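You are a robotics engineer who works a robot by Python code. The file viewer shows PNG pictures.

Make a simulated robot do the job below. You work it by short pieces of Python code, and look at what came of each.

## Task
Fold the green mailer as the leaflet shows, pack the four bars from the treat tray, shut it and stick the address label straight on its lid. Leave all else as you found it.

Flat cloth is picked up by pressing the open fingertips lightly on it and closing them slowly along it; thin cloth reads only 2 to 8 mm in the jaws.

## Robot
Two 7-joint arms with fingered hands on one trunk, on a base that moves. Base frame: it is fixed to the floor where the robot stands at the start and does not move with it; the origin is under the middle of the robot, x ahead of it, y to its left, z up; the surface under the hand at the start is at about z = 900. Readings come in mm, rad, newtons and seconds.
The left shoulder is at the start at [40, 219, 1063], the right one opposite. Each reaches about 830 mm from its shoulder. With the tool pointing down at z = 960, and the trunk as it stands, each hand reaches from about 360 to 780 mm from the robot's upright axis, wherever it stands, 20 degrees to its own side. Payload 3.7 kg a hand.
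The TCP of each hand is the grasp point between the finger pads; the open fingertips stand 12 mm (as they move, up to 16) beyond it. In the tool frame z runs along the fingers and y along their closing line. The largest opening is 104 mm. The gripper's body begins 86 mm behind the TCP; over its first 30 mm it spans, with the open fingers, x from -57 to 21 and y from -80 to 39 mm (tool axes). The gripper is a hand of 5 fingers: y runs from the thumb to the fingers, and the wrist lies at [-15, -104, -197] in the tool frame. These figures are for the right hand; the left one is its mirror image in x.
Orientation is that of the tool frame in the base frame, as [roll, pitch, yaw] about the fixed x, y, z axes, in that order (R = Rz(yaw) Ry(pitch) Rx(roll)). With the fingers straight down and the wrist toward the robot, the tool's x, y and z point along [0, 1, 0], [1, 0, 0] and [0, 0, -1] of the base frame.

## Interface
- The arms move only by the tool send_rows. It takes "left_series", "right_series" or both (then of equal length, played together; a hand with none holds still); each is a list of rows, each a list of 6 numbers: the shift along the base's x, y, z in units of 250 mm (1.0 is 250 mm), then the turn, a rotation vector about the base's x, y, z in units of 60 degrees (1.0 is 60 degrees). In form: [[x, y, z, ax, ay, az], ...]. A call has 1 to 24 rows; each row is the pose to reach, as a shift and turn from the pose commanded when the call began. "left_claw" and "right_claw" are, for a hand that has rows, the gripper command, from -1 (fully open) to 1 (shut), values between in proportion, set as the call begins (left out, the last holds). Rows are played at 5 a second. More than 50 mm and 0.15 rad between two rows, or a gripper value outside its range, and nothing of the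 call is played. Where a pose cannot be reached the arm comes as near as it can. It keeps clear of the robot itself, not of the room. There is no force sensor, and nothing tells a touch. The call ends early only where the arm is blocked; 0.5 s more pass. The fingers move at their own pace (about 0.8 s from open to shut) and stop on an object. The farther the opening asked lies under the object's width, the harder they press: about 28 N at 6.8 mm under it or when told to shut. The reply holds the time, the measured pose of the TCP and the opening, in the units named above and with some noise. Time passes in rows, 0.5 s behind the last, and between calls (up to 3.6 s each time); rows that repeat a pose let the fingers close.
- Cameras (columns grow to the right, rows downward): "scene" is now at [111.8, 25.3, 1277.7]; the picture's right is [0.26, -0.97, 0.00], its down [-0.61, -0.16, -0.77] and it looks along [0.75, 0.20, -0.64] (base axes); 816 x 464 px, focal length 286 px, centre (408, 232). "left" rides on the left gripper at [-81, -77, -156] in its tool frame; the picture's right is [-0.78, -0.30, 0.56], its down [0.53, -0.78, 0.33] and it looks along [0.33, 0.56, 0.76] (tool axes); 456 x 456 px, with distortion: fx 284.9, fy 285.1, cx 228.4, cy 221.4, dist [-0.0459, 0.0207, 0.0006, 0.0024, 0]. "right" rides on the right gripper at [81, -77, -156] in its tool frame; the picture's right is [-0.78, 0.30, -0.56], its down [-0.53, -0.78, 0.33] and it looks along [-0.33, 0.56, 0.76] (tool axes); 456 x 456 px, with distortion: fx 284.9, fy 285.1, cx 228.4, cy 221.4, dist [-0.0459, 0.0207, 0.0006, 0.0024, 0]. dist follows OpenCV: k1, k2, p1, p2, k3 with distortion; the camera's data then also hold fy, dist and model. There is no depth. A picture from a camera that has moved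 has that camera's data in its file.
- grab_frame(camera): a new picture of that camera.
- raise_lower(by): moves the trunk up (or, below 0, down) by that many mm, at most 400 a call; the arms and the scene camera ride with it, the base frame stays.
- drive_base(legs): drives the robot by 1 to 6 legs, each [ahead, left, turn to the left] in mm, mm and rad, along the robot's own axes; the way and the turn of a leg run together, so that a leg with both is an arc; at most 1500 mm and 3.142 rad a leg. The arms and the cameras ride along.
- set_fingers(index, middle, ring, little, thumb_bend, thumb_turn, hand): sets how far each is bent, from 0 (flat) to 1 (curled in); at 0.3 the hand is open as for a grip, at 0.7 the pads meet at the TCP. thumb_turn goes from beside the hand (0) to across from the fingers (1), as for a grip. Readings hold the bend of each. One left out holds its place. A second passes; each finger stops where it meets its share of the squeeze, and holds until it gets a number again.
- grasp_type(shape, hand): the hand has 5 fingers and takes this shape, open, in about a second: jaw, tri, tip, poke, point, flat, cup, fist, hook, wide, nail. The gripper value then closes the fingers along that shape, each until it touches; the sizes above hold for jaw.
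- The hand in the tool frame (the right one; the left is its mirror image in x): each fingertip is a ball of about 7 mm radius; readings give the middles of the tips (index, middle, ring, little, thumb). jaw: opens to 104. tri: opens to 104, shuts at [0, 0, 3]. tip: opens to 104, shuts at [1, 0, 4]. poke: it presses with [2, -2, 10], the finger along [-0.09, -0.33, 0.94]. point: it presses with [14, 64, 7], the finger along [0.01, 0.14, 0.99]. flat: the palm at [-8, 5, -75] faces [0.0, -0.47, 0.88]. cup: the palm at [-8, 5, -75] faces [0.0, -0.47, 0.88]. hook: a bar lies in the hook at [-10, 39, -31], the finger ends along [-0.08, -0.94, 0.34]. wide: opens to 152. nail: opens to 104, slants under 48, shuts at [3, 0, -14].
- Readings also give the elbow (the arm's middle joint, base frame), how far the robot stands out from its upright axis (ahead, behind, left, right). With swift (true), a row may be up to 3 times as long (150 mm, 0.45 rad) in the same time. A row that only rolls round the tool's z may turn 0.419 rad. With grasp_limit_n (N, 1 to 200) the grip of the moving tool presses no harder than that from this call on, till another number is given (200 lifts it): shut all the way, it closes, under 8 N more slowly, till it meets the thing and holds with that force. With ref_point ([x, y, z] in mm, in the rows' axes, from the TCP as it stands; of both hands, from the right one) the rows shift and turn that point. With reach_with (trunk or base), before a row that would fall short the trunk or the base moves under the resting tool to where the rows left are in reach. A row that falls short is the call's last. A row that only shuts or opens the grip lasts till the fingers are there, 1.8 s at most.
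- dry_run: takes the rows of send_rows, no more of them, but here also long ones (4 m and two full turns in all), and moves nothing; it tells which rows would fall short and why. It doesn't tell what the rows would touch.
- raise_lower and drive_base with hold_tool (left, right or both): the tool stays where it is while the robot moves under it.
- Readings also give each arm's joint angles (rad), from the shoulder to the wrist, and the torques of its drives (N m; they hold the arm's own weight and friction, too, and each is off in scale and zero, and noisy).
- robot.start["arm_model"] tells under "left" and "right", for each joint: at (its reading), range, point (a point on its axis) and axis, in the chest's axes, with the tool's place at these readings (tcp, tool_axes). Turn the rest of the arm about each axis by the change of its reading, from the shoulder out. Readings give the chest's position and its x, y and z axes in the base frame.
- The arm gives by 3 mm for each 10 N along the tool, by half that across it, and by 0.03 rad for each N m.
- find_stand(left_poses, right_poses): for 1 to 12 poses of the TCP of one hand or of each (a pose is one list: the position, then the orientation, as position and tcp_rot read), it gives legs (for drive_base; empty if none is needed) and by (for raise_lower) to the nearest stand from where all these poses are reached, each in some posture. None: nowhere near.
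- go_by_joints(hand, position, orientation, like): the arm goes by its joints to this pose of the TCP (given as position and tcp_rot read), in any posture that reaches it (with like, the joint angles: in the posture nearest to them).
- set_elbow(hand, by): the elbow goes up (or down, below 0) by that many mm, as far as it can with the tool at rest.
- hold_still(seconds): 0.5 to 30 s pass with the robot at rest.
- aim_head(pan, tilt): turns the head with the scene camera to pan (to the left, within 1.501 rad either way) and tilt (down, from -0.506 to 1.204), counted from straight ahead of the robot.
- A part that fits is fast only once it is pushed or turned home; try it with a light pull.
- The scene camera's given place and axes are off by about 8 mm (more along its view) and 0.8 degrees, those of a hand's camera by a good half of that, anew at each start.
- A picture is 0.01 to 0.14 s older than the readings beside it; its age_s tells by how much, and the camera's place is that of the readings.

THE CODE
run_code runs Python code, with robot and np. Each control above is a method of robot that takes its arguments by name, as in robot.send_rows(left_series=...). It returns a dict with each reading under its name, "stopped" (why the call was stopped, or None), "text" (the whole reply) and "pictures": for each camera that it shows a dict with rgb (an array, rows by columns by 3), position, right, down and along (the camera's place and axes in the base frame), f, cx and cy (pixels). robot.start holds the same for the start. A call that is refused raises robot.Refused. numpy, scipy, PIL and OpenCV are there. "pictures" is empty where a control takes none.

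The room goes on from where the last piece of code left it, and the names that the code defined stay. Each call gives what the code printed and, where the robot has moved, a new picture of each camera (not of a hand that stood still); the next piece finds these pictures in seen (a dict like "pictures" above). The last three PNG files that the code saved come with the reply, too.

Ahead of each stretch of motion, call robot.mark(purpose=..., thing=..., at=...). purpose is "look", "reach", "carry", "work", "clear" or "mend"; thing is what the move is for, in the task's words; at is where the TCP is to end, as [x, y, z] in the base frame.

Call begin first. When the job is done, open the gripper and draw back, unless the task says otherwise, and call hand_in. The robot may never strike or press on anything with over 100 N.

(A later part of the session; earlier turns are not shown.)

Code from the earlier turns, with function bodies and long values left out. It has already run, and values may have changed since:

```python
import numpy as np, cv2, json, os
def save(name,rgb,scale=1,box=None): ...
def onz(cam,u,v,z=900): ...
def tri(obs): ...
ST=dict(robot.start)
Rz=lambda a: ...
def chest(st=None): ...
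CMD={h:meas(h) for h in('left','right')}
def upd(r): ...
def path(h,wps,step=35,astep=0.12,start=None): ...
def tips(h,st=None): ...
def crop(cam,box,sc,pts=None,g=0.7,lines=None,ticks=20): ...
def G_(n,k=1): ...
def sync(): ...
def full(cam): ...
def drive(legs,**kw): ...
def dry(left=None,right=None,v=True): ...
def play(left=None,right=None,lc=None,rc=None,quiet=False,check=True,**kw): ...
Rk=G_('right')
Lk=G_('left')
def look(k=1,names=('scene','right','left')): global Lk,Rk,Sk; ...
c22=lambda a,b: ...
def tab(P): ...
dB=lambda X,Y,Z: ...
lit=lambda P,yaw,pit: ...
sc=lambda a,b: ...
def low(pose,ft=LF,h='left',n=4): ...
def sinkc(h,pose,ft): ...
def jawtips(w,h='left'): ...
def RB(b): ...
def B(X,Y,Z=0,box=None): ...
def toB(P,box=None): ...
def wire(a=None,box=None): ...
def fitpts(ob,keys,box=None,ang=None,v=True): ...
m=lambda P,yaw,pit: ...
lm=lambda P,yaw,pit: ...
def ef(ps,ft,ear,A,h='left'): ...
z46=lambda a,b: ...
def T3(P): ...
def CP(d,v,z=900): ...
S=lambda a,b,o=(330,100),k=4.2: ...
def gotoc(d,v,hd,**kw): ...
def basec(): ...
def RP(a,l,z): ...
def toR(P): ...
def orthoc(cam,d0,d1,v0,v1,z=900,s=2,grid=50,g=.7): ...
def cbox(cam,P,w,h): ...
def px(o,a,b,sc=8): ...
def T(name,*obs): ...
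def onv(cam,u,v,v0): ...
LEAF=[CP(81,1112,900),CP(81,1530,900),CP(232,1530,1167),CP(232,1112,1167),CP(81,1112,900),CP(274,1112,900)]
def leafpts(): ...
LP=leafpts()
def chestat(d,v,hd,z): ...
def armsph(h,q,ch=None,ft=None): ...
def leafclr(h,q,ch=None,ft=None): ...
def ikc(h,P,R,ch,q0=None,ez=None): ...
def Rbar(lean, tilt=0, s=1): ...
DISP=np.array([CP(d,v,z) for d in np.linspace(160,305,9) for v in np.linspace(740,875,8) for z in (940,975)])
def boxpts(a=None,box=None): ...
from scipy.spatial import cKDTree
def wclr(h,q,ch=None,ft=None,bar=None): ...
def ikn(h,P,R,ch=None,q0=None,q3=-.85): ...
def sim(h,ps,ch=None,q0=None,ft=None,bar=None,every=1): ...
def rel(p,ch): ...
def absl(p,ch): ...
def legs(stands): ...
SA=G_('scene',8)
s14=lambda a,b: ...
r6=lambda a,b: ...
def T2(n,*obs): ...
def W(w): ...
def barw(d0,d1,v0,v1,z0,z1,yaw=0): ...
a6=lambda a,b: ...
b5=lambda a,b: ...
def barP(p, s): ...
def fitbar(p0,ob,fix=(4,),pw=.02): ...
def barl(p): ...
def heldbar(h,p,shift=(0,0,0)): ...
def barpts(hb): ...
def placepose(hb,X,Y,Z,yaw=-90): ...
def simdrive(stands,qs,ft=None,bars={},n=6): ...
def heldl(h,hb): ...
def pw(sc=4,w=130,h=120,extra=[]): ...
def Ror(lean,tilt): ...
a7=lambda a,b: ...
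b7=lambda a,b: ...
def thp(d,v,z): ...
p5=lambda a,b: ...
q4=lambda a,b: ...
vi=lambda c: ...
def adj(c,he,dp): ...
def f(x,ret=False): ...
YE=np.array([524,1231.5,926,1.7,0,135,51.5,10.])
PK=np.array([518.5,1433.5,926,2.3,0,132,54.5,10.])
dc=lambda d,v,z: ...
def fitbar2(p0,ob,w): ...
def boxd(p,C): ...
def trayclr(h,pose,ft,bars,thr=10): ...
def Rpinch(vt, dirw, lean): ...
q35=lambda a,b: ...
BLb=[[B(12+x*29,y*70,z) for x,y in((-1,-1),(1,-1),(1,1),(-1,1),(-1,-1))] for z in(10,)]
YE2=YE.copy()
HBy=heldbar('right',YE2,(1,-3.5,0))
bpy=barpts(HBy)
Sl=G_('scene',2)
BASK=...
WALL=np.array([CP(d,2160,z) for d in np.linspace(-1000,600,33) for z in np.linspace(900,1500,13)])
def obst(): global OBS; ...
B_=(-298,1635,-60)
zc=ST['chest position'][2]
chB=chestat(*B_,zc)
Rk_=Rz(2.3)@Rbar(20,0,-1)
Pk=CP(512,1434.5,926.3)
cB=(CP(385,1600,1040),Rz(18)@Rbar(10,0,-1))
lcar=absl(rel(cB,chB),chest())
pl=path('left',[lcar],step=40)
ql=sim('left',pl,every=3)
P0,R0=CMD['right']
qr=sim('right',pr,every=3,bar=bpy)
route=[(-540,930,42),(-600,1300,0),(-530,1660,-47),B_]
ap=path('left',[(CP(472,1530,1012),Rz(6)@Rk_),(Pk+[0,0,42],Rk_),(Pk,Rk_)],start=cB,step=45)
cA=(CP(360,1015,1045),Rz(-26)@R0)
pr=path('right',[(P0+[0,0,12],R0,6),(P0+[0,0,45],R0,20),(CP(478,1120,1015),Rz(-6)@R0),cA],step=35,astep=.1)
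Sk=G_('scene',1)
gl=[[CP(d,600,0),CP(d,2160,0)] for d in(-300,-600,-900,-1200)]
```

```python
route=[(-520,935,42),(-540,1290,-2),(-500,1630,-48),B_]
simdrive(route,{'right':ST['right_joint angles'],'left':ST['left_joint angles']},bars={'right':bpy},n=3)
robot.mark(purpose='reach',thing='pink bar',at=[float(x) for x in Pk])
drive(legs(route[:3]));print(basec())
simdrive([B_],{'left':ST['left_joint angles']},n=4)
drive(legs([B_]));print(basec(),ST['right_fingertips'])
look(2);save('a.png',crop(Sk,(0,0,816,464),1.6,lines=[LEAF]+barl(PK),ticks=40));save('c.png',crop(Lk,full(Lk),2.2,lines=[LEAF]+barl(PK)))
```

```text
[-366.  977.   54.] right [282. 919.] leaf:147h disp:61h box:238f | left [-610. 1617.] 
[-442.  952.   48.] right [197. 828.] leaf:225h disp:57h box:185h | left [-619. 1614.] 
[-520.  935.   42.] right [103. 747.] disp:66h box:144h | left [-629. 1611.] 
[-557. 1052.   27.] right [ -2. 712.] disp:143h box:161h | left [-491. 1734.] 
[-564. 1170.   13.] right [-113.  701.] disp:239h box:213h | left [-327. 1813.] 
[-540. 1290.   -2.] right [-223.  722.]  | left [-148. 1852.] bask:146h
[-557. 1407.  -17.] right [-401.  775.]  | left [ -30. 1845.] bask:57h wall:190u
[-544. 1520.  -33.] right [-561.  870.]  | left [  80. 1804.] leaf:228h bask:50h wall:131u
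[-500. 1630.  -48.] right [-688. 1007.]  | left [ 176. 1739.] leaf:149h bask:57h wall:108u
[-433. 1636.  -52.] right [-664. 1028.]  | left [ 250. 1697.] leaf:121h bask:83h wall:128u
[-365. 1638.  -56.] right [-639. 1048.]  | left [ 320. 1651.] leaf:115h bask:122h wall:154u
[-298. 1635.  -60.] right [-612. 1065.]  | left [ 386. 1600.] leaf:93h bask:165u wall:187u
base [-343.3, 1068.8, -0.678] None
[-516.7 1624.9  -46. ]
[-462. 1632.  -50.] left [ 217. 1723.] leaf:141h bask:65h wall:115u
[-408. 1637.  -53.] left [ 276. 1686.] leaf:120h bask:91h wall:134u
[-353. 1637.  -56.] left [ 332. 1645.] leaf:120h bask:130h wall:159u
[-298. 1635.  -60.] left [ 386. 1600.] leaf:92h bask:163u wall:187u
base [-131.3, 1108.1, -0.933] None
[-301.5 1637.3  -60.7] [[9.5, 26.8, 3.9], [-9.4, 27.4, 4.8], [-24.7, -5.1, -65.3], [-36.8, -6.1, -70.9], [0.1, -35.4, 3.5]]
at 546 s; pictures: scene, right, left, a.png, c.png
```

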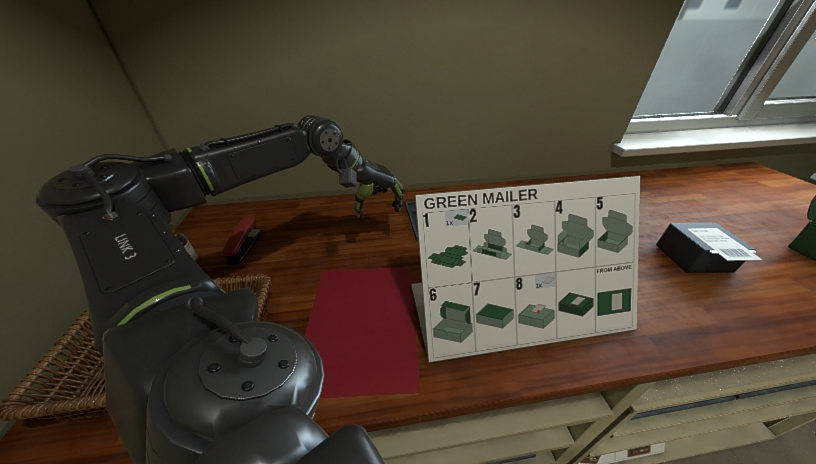

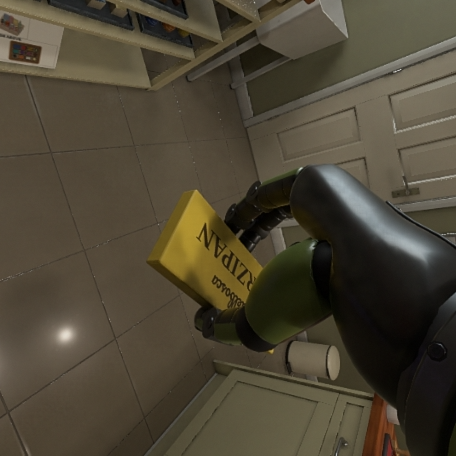

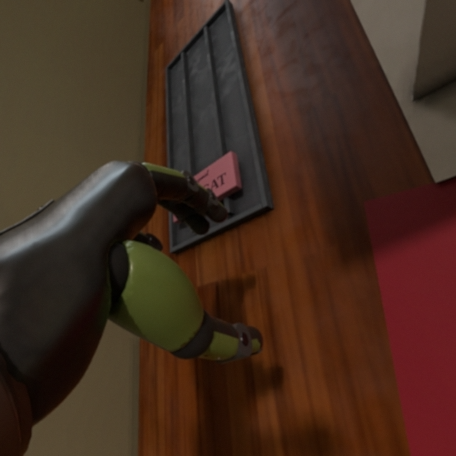

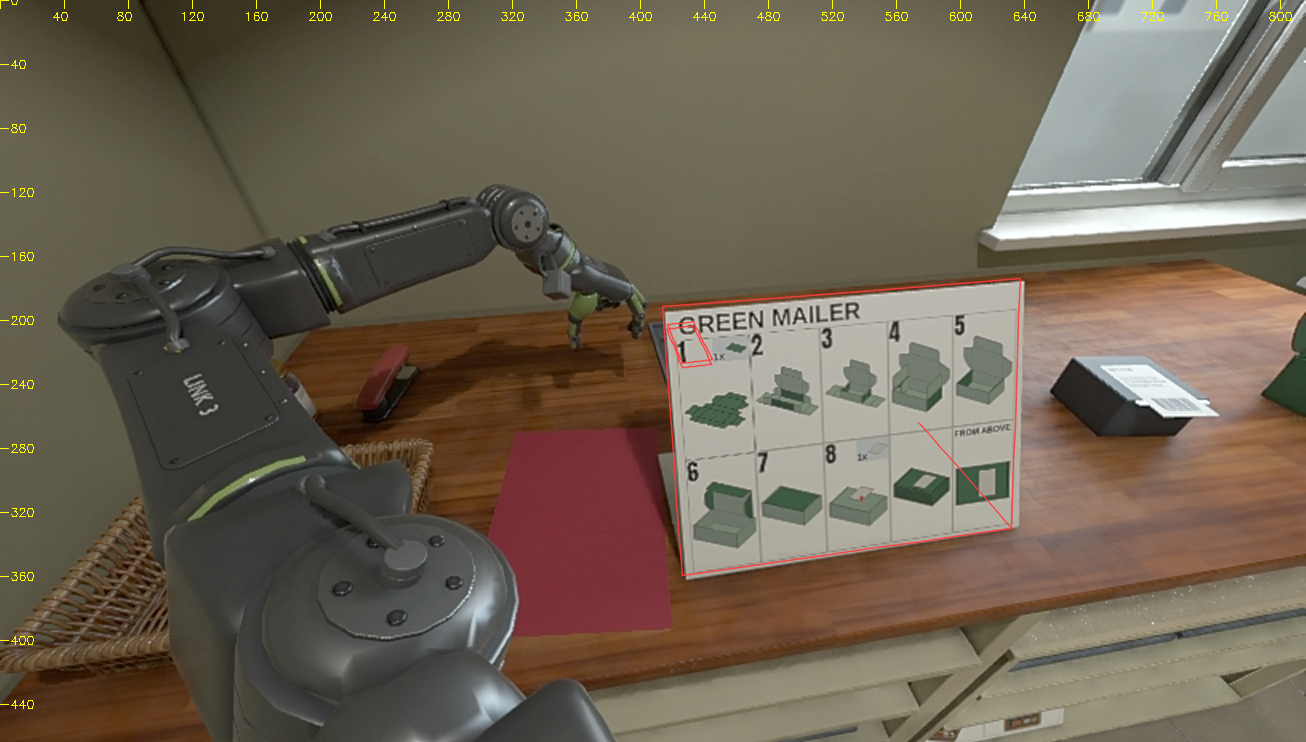

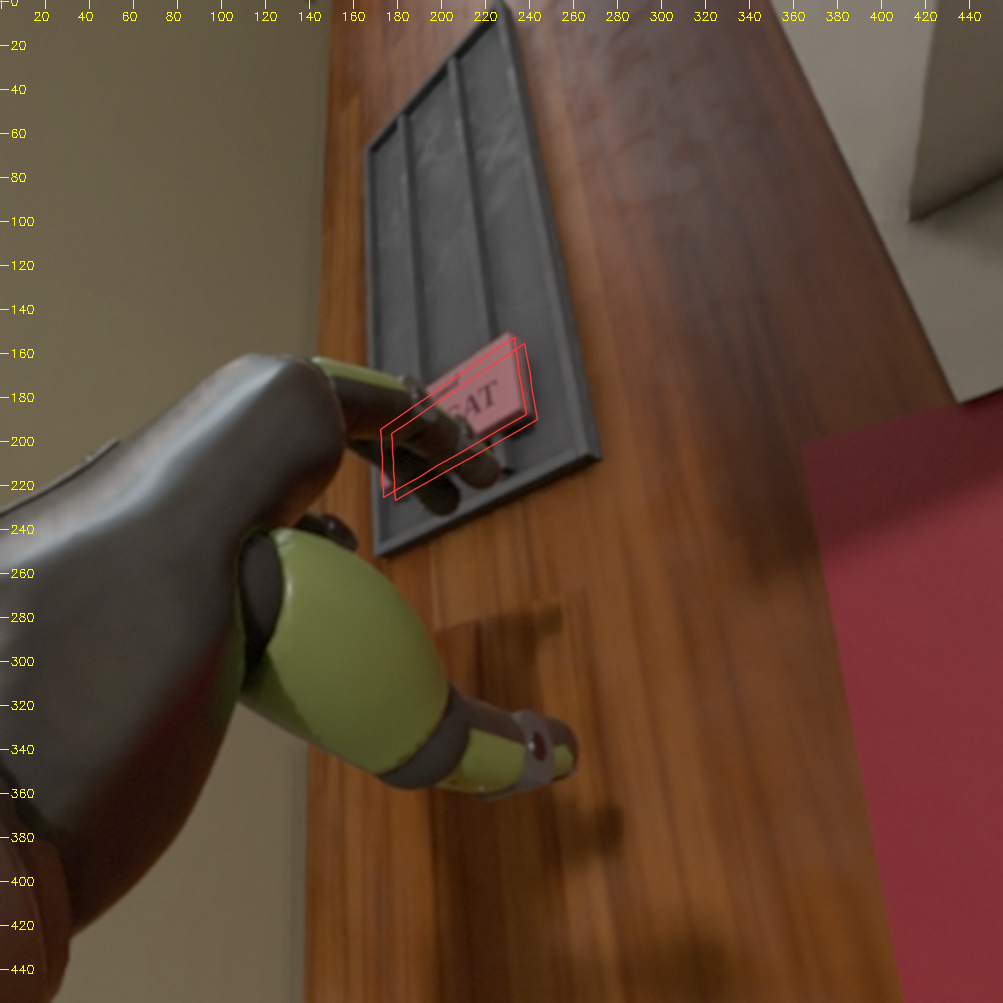

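```python
LB1=Lk;SB=Sk
Pk=CP(513,1432,926.5)
ap=path('left',[(CP(475,1530,1012),Rz(6)@Rk_),(Pk+[0,0,42],Rk_)],step=38)
sim('left',ap+[(Pk,Rk_)],every=2)
play(left=ap);print(wclr('left',ST['left_joint angles']));print([np.r_[tab(t),t[2]].round(1) for t in tips('left')])
look(3,('left',));LB2=Lk;save('c.png',crop(Lk,full(Lk),2.2,lines=barl(PK)));save('a.png',crop(Lk,(190,150,400,380),5,ticks=10));save('b.png',crop(LB1,(160,130,290,270),8,ticks=10))
```

```text
[ 416. 1570.] 1029.0 e0 m0.78(2) sw453 elb [ 169. 1886.] 1229.0 {'leaf': (75, 'hand'), 'disp': (650, 'hand'), 'box': (953, 'hand'), 'bask': (166, 'up'), 'wall': (220, 'up')}
[ 475. 1530.] 1012.0 e0 m1.04(2) sw503 elb [ 201. 1834.] 1180.0 {'leaf': (90, 'hand'), 'disp': (618, 'hand'), 'box': (923, 'hand'), 'bask': (143, 'up'), 'wall': (271, 'up')}
[ 500. 1465.] 983.0 e0 m1.00(6) sw547 elb [ 221. 1759.] 1142.0 {'leaf': (109, 'hand'), 'disp': (560, 'hand'), 'box': (867, 'hand'), 'bask': (115, 'up'), 'wall': (347, 'up')}
[ 513. 1432.] 926.0 e0 m0.79(4) sw575 elb [ 221. 1711.] 1117.0 {'leaf': (98, 'fore'), 'disp': (532, 'hand'), 'box': (843, 'hand'), 'bask': (114, 'up'), 'wall': (389, 'up')}
left p [ 698.7 1006.2  968.8] err [-3.8 -0.3  0.3] rerr [-0.  -0.1  0.1] w 76.6 q [1.19, 1.14, -1.0, 0.89, 1.58, -0.98, -0.96] elb [380.6, 1257.8, 1142.9]
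t 547.9 stopped None chest [-129.0, 1104.8, 1184.5]
{'leaf': (95, 'fore'), 'disp': (532, 'hand'), 'box': (839, 'hand'), 'bask': (129, 'up'), 'wall': (383, 'up')}
[array([ 504.5, 1387.7,  962.2]), array([ 520.1, 1387.5,  968.3]), array([ 513.7, 1439.3, 1030. ]), array([ 521.8, 1441.1, 1040.1]), array([ 508.3, 1478. ,  966.1])]
at 548 s; pictures: scene, left, c.png, a.png, b.png
```

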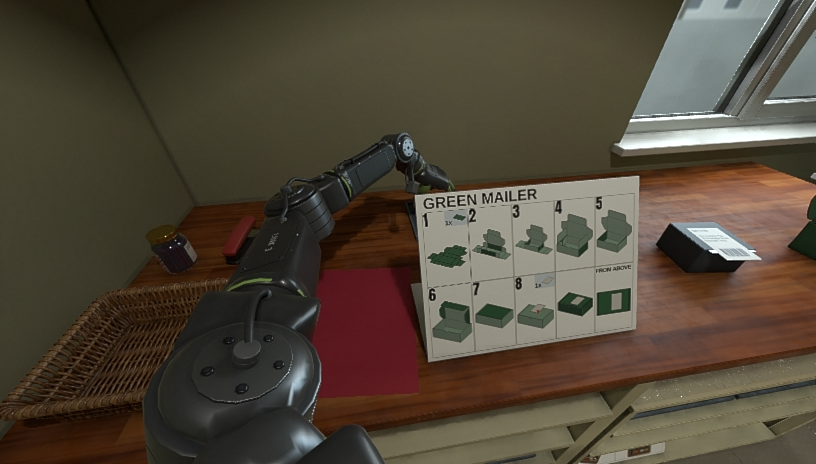

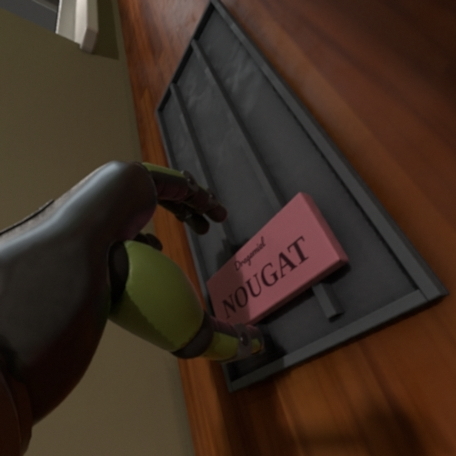

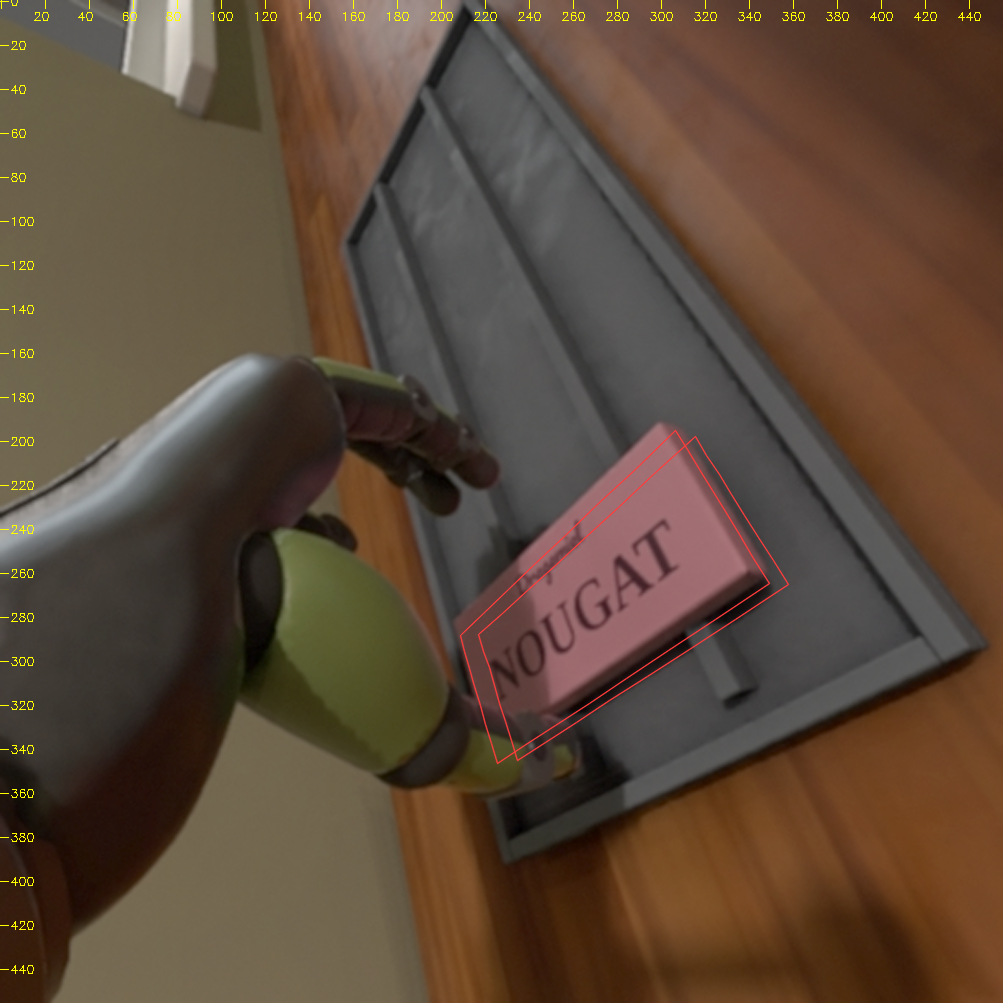

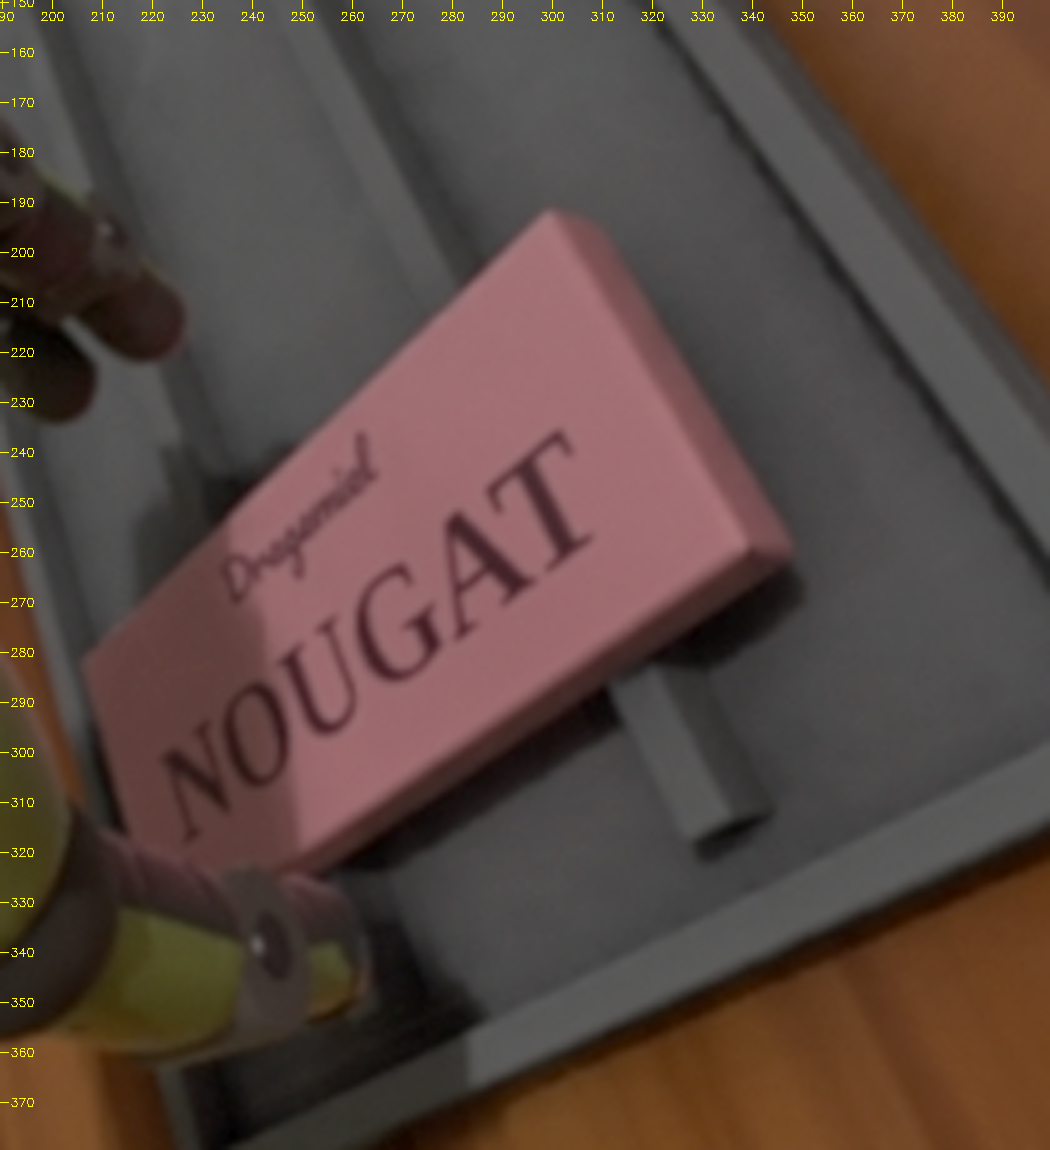

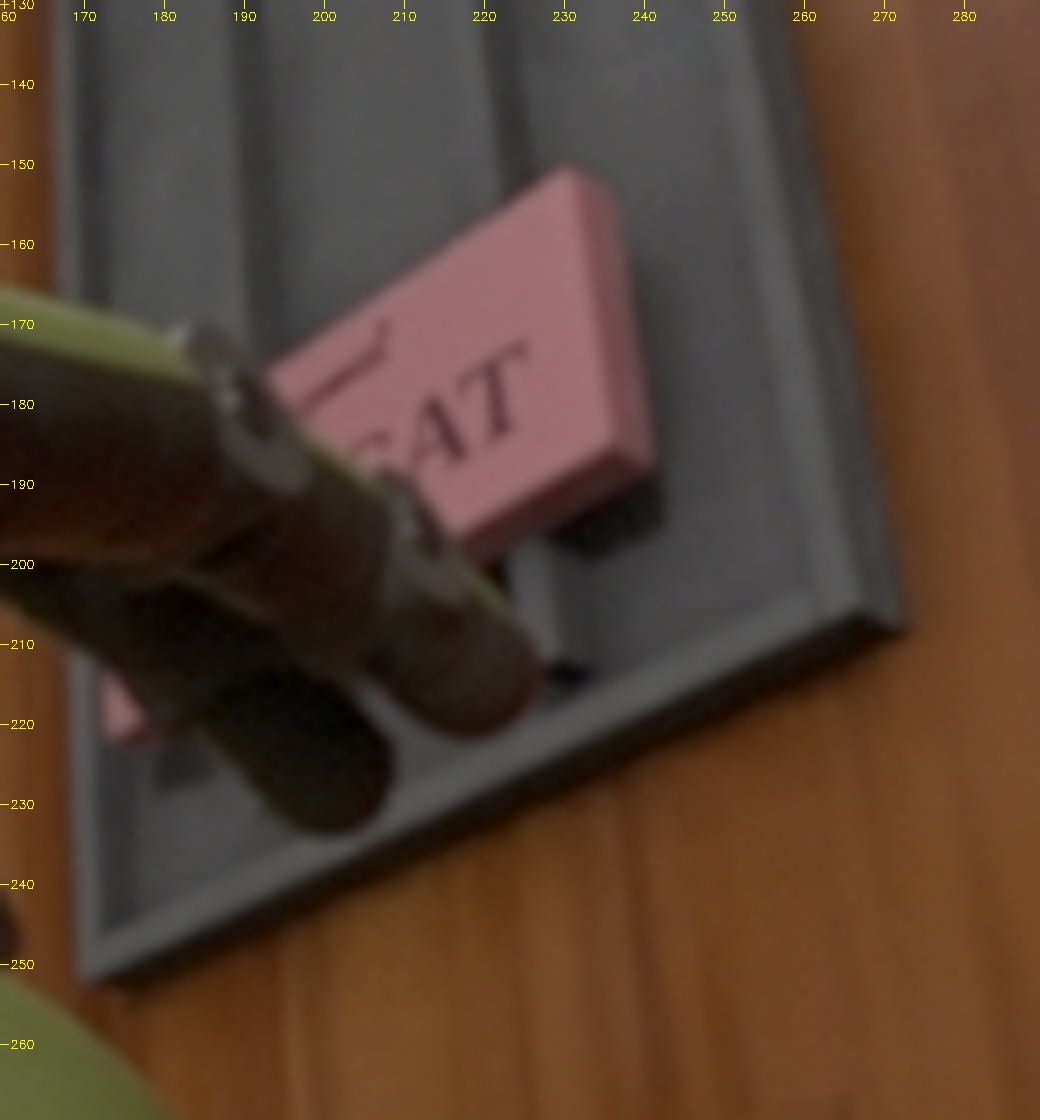

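```python
l5=lambda a,b:px((190,150),a,b,5);l8=lambda a,b:px((160,130),a,b,8)
ob=[(LB2,(-1,-1,0),l5(550,208)),(LB2,(-1,1,0),l5(748,546)),(LB2,(-1,1,1),l5(797,553)),(LB2,(1,-1,0),l5(80,665)),(LB1,(-1,-1,0),l8(565,165)),(LB1,(-1,1,0),l8(617,445)),(LB1,(-1,1,1),l8(657,468)),(LB1,(1,1,0),l8(103,735))]
PKl=fitbar2(PK,ob,[.01,.01,.01,.01,10,.1,.1,.1]);PKl2=fitbar2(np.r_[PK[:2],927.5,PK[3:]],ob,[.01,.01,10,.01,10,.1,.1,.1])
T2('trayFL',(LB1,*l8(910,628)),(LB2,*c22(986,646)))
print('rib',[tab(onz(LB2,*l5(*p),917)).round(1) for p in((690,842),(730,822))],'rim',[tab(onz(LB2,*l5(*p),914)).round(1) for p in((700,925),(700,985))])
```

```text
[ 521.5 1427.   926.2    1.9   -0.   131.1   54.8   11.2] res 0.8
[ 520.3 1427.7  927.5    1.9   -0.   130.1   54.4   11.3] res 1.1
trayFL [ 423.8 1489.2] 898.8 [0.2, 0.2]
rib [array([ 485.6, 1476.9]), array([ 479.1, 1476.9])] rim [array([ 491.4, 1485.7]), array([ 495.1, 1492. ])]
at 548 s; pictures: none, as the robot has not moved
```

```python
Pk=CP(515,1428.5,925.5)
play(left=path('left',[(Pk+[0,0,16],Rk_,16),(Pk,Rk_,8)]),quiet=True)
play(left=[(Pk,Rk_)]*5,lc=1,grasp_limit_n=13)
print(ST['left_bend'],ST['left_fingertips'],ST['right_fingertips']);print([np.r_[tab(t),t[2]].round(1) for t in tips('left')])
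look(2,('left',));save('a.png',crop(Lk,full(Lk),2.2,lines=barl(PKl)))
```

```text
left p [ 701.7 1002.2  926.6] err [-3.2 -1.1  1.1] rerr [-0.  -0.1  0.1] w 47.0 q [1.13, 1.11, -1.03, 0.84, 1.64, -0.88, -1.02] elb [377.0, 1246.8, 1130.2]
t 552.3 stopped None chest [-128.7, 1104.0, 1185.5]
[0.54, 0.54, 1.0, 1.0, 0.5, 1.0] [[-9.1, 27.9, 4.4], [7.5, 28.6, 3.6], [24.8, -7.4, -63.8], [36.3, -6.8, -69.2], [0.4, -37.2, 3.4]] [[9.5, 26.8, 3.9], [-9.4, 27.4, 4.8], [-24.7, -5.1, -65.3], [-36.8, -6.1, -70.9], [0.1, -35.4, 3.5]]
[array([ 505.8, 1399.7,  919.4]), array([ 521.2, 1399.6,  925.8]), array([ 512.8, 1435.3,  995. ]), array([ 521.8, 1435.1, 1004. ]), array([ 511.7, 1465.1,  923.5])]
at 552 s; pictures: scene, left, a.png
```

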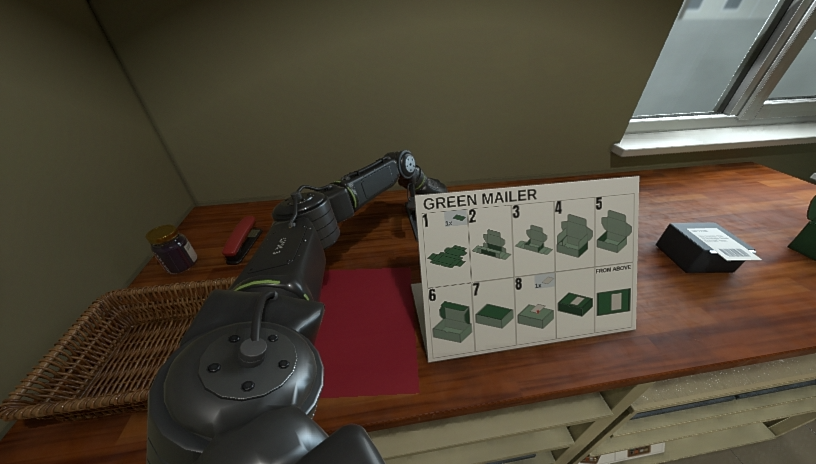

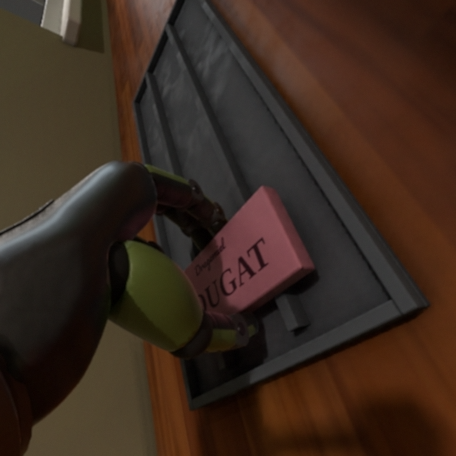

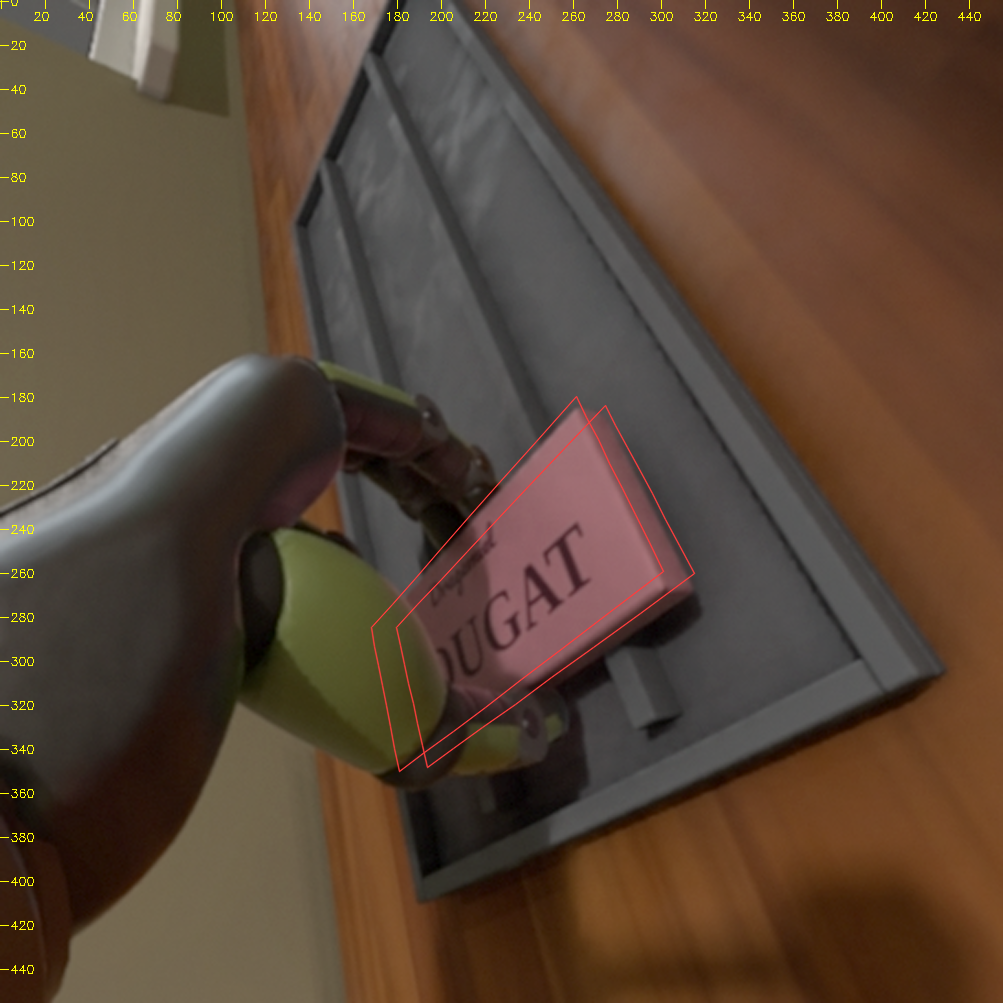

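```python
HBp=heldbar('left',PKl,(0,4.5,0));bpp=barpts(HBp);HBy['c']=HBy['c']+np.array([-3,1,-2.5])
D_=(-355,324,6.1);chD=chestat(*D_,ST['chest position'][2])
P0,R0=CMD['left'];cB=(CP(370,1620,1045),Rz(26)@R0)
pl=path('left',[(P0+[0,0,12],R0,6),(P0+[0,0,45],R0,20),(CP(478,1535,1015),Rz(6)@R0),cB],step=35,astep=.1)
rh=placepose(HBy,-150,-150,140,-78);rcar=absl(rel(rh,chD),chest())
pr=path('right',[rcar],step=30,astep=.08)
ql=sim('left',pl,every=4,bar=bpp);qr=sim('right',pr,every=3,bar=bpy);print(dry(pl,pr))
route=[(-520,1635,-46),(-520,800,0),D_]
simdrive(route,{'right':qr,'left':ql},bars={'right':bpy,'left':bpp},n=5)
```

```text
[ 515. 1428.] 932.0 e0 m0.75(4) sw578 elb [ 221. 1704.] 1120.0 {'leaf': (92, 'fore'), 'disp': (530, 'hand'), 'box': (840, 'hand'), 'bask': (121, 'up'), 'wall': (389, 'up')}
[ 506. 1455.] 982.0 e0 m0.95(4) sw556 elb [ 222. 1743.] 1140.0 {'leaf': (109, 'fore'), 'disp': (553, 'hand'), 'box': (859, 'hand'), 'bask': (118, 'up'), 'wall': (362, 'up')}
[ 456. 1552.] 1021.0 e0 m0.91(2) sw477 elb [ 186. 1861.] 1204.0 {'leaf': (78, 'hand'), 'disp': (637, 'hand'), 'box': (942, 'hand'), 'bask': (156, 'up'), 'wall': (244, 'up')}
[ 370. 1620.] 1045.0 e0 m0.46(2) sw367 elb [ 111. 1921.] 1306.0 {'leaf': (75, 'hand'), 'disp': (698, 'hand'), 'box': (998, 'hand'), 'bask': (165, 'hand'), 'wall': (184, 'up')}
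[-592. 1077.] 1046.0 e0 m0.39(4) sw332 elb [-758. 1434.] 1314.0 {'leaf': (557, 'up'), 'disp': (726, 'hand'), 'box': (835, 'hand'), 'bask': (572, 'up'), 'wall': (604, 'up')}
[-515. 1109.] 1045.0 e0 m0.18(4) sw278 elb [-768. 1401.] 1258.0 {'leaf': (552, 'hand'), 'disp': (665, 'hand'), 'box': (799, 'hand'), 'bask': (572, 'up'), 'wall': (604, 'up')}
[-437. 1141.] 1044.0 e0 m0.04(4) sw240 elb [-742. 1323.] 1193.0 {'leaf': (477, 'hand'), 'disp': (602, 'hand'), 'box': (771, 'hand'), 'bask': (572, 'up'), 'wall': (604, 'up')}
[-359. 1173.] 1043.0 e1 m0.00(4) sw228 elb [-657. 1237.] 1140.0 {'leaf': (403, 'hand'), 'disp': (545, 'hand'), 'box': (751, 'hand'), 'bask': (572, 'up'), 'wall': (604, 'up')}
[-281. 1205.] 1042.0 e0 m0.00(6) sw241 elb [-552. 1188.] 1133.0 {'leaf': (332, 'hand'), 'disp': (496, 'hand'), 'box': (742, 'hand'), 'bask': (531, 'hand'), 'wall': (604, 'up')}
[-230. 1227.] 1041.0 e0 m0.00(6) sw265 elb [-490. 1175.] 1160.0 {'leaf': (285, 'hand'), 'disp': (469, 'hand'), 'box': (740, 'hand'), 'bask': (490, 'hand'), 'wall': (604, 'up')}
every row is in reach
True
[-345. 1641.  -58.] right [-255. 1239.]  | left [ 324. 1663.] leaf:117h bask:124h wall:155u
[-389. 1643.  -55.] right [-278. 1246.]  | left [ 278. 1699.] leaf:124h bask:80h wall:133u
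[-433. 1643.  -52.] right [-301. 1252.]  | left [ 231. 1732.] leaf:145h bask:57h wall:116u
[-476. 1640.  -49.] right [-325. 1256.]  | left [ 182. 1764.] leaf:176h bask:56h wall:100u
[-520. 1635.  -46.] right [-349. 1260.]  | left [ 131. 1792.] leaf:209h bask:56h wall:87u
[-574. 1468.  -37.] right [-345. 1125.]  | left [  44. 1727.] leaf:174h bask:56h wall:208u
[-600. 1301.  -28.] right [-320.  999.]  | left [ -32. 1656.] leaf:168h bask:109h
[-600. 1134.  -18.] right [-275.  880.]  | left [ -96. 1575.] leaf:192h bask:199h
[-574.  967.   -9.] right [-212.  769.]  | left [-147. 1483.] leaf:232h
[-520.  800.    0.] right [-131.  662.] box:209h | left [-181. 1377.] 
[-491.  703.    1.] right [-100.  574.] box:154h | left [-164. 1288.] leaf:246h
[-460.  607.    2.] right [-66. 486.] box:127h | left [-146. 1199.] leaf:230h
[-427.  512.    4.] right [-30. 399.] box:104h | left [-126. 1110.] leaf:212h
[-392.  418.    5.] right [  7. 313.] box:80h | left [-103. 1022.] leaf:209h
[-355.  324.    6.] right [ 46. 228.] box:61h | left [-79. 934.] leaf:214h disp:213h
at 552 s; pictures: scene
```

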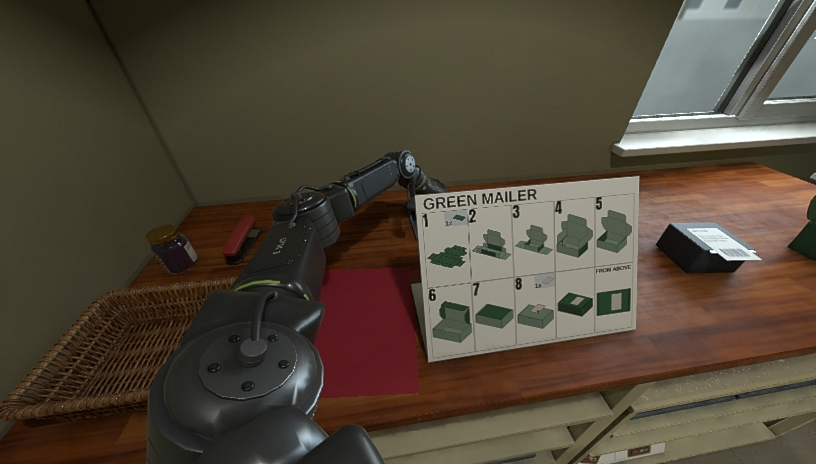

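```python
D_=(-380,320,6.1)
robot.mark(purpose='carry',thing='pink bar',at=[float(x) for x in cB[0]])
play(left=pl);print(ST['left_fingertips'],ST['right_fingertips'])
route=[(-510,1630,-47),(-500,850,-4),D_]
simdrive(route,{'right':ST['right_joint angles'],'left':ST['left_joint angles']},bars={'right':bpy,'left':bpp},n=5)
look(2,('left','right'));save('a.png',crop(Lk,full(Lk),2.2,lines=heldl('left',HBp)));save('b.png',crop(Rk,full(Rk),2.2,lines=heldl('right',HBy)))
```

```text
left p [ 533.7 1176.1 1046.2] err [-3.3  1.   1.2] rerr [-0.2 -0.3 -0. ] w 46.8 q [1.11, 2.01, -1.11, 2.0, 1.39, -0.87, 0.04] elb [246.6, 1459.8, 1248.1]
t 555.4 stopped None chest [-130.1, 1105.5, 1185.7]
[[-9.1, 27.9, 4.4], [7.5, 28.6, 3.6], [24.6, -3.8, -65.7], [36.2, -4.6, -70.7], [-0.7, -37.6, 2.7]] [[9.9, 26.1, 4.3], [-8.0, 25.8, 3.6], [-24.7, -5.1, -65.3], [-36.8, -6.1, -70.9], [0.8, -34.1, 3.0]]
[-343. 1640.  -58.] right [-637. 1059.]  | left [ 323. 1661.] leaf:113h bask:127h wall:139u
[-385. 1640.  -55.] right [-650. 1046.]  | left [ 279. 1693.] leaf:119h bask:86h wall:119u
[-427. 1639.  -52.] right [-663. 1033.]  | left [ 234. 1723.] leaf:136h bask:61h wall:103u
[-468. 1635.  -50.] right [-676. 1019.]  | left [ 188. 1751.] leaf:163h bask:59h wall:90u
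[-510. 1630.  -47.] right [-688. 1004.]  | left [ 140. 1777.] leaf:193h bask:57h wall:80u
[-555. 1473.  -38.] right [-637.  828.]  | left [  66. 1716.] leaf:156h bask:61h wall:190u
[-576. 1317.  -30.] right [-561.  667.]  | left [   1. 1650.] leaf:142h bask:101h
[-574. 1161.  -21.] right [-462.  520.]  | left [ -53. 1576.] leaf:157h bask:183h
[-549. 1005.  -13.] right [-342.  389.]  | left [ -96. 1494.] leaf:186h
[-500.  850.   -4.] right [-203.  271.]  | left [-125. 1401.] leaf:214h
[-483.  742.   -2.] right [-166.  174.] box:247h | left [-128. 1306.] leaf:217h
[-463.  635.    0.] right [-126.   79.]  | left [-128. 1211.] leaf:216h
[-439.  529.    2.] right [-83. -15.]  | left [-124. 1117.] leaf:213h
[-411.  424.    4.] right [ -36. -107.]  | left [-118. 1022.] leaf:222h
[-380.  320.    6.] right [  14. -198.]  | left [-107.  928.] leaf:239h disp:237h
at 555 s; pictures: scene, left, a.png, b.png
```

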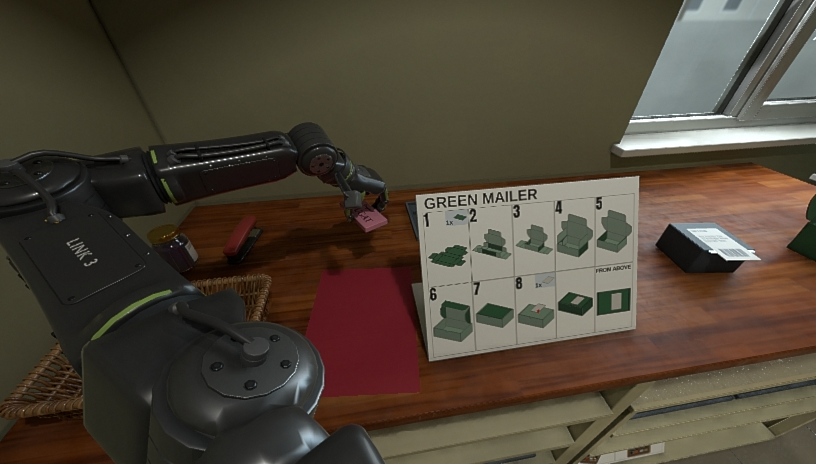

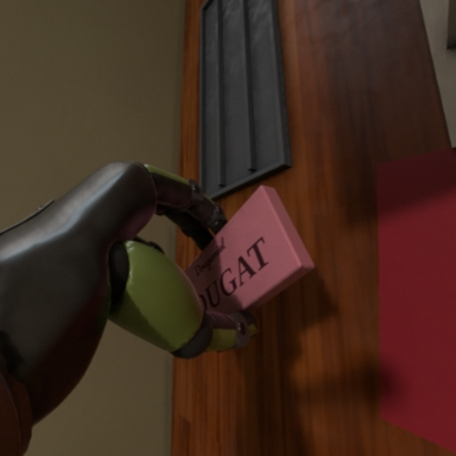

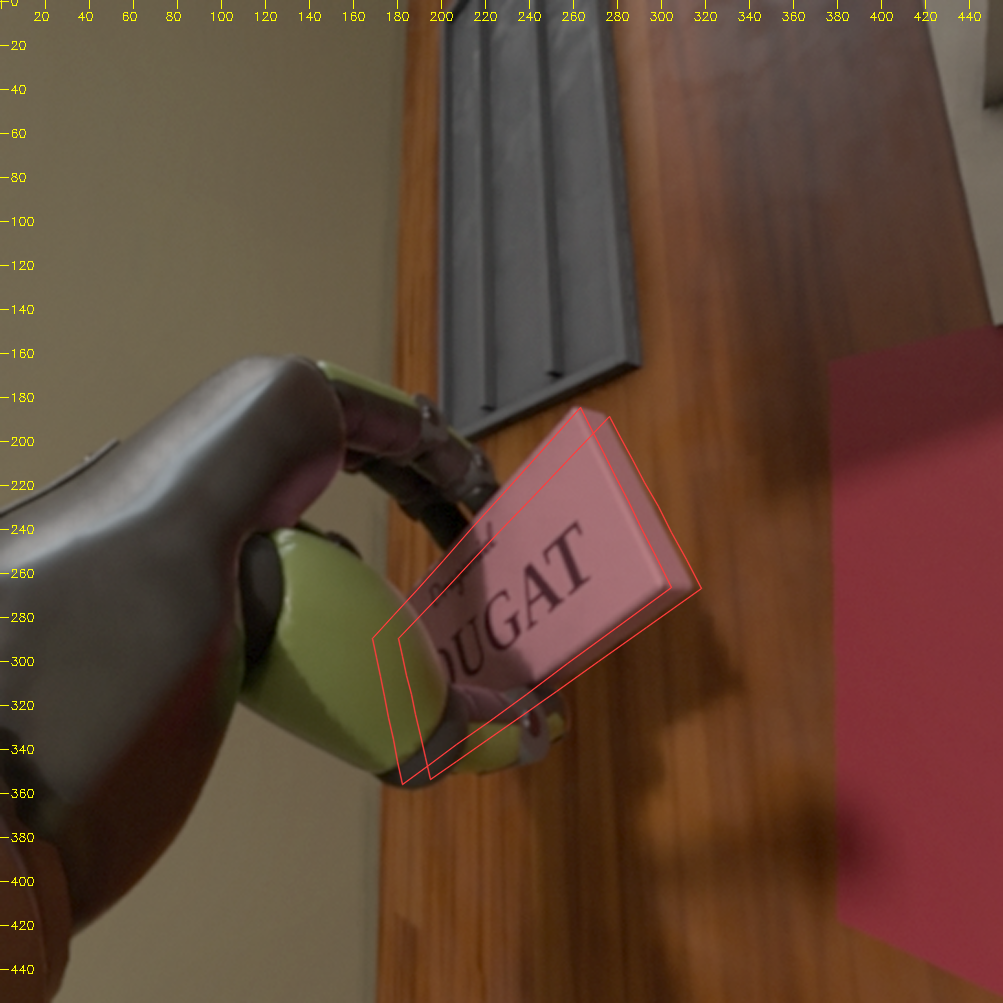

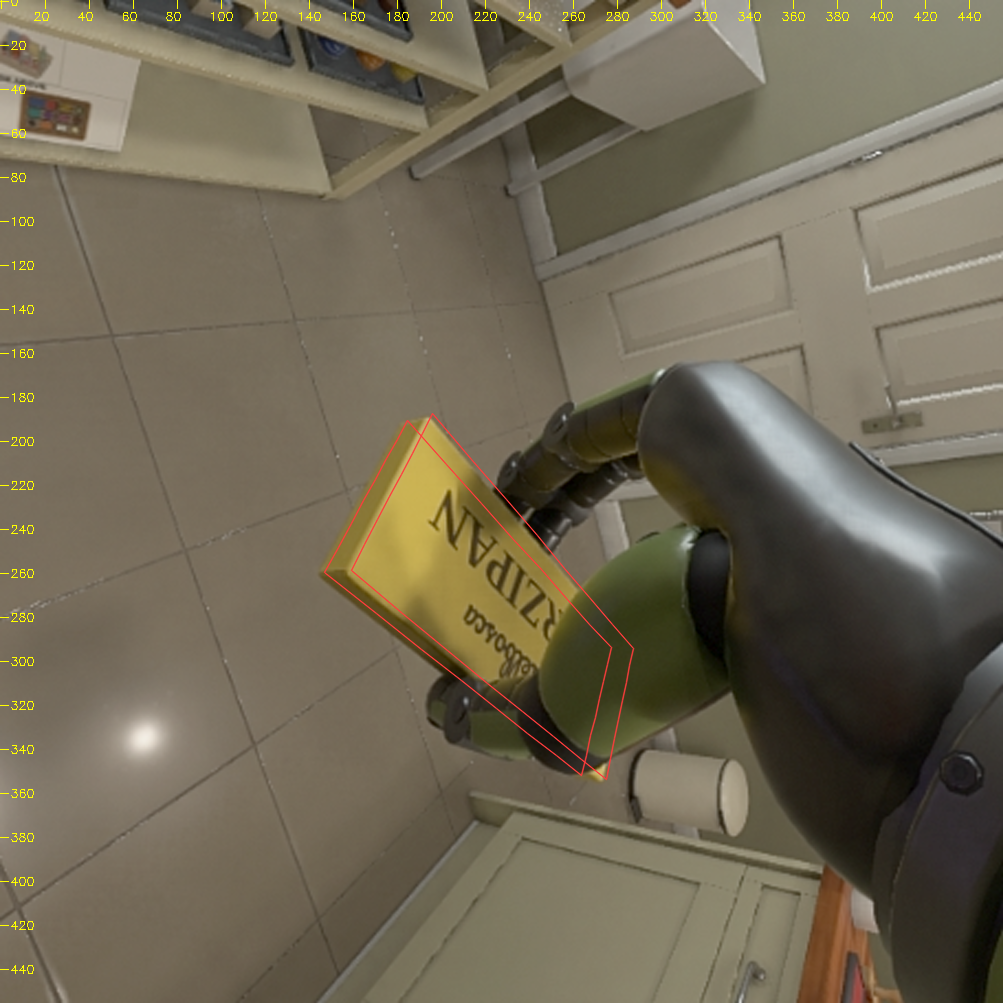

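```python
robot.mark(purpose='carry',thing='yellow bar and pink bar',at=[float(x) for x in B(12,0,35)])
drive(legs(route[:2]));print(basec())
drive(legs([D_]));print(basec())
upd(robot.aim_head(pan=0.0,tilt=0.8));sync()
look(3);bx=pw(sc=3.4,w=160,h=140,extra=BLb);print(ST['left_fingertips'],ST['right_fingertips'])
```

```text
base [-221.0, 313.5, 0.067] None
[-490.1  860.2   -3.4]
base [-39.4, -205.9, 0.255] None
[-375.   322.1    7.4]
(259, 65, 579, 345)
[[-9.1, 27.9, 4.4], [7.5, 28.6, 3.6], [24.6, -3.8, -65.7], [36.2, -4.6, -70.7], [-0.9, -36.7, 3.8]] [[9.9, 26.1, 4.3], [-9.5, 26.0, 4.5], [-24.7, -5.1, -65.3], [-36.8, -6.1, -70.9], [-0.3, -34.7, 3.2]]
at 566 s; pictures: scene, right, left, a.png, b.png, c.png
```

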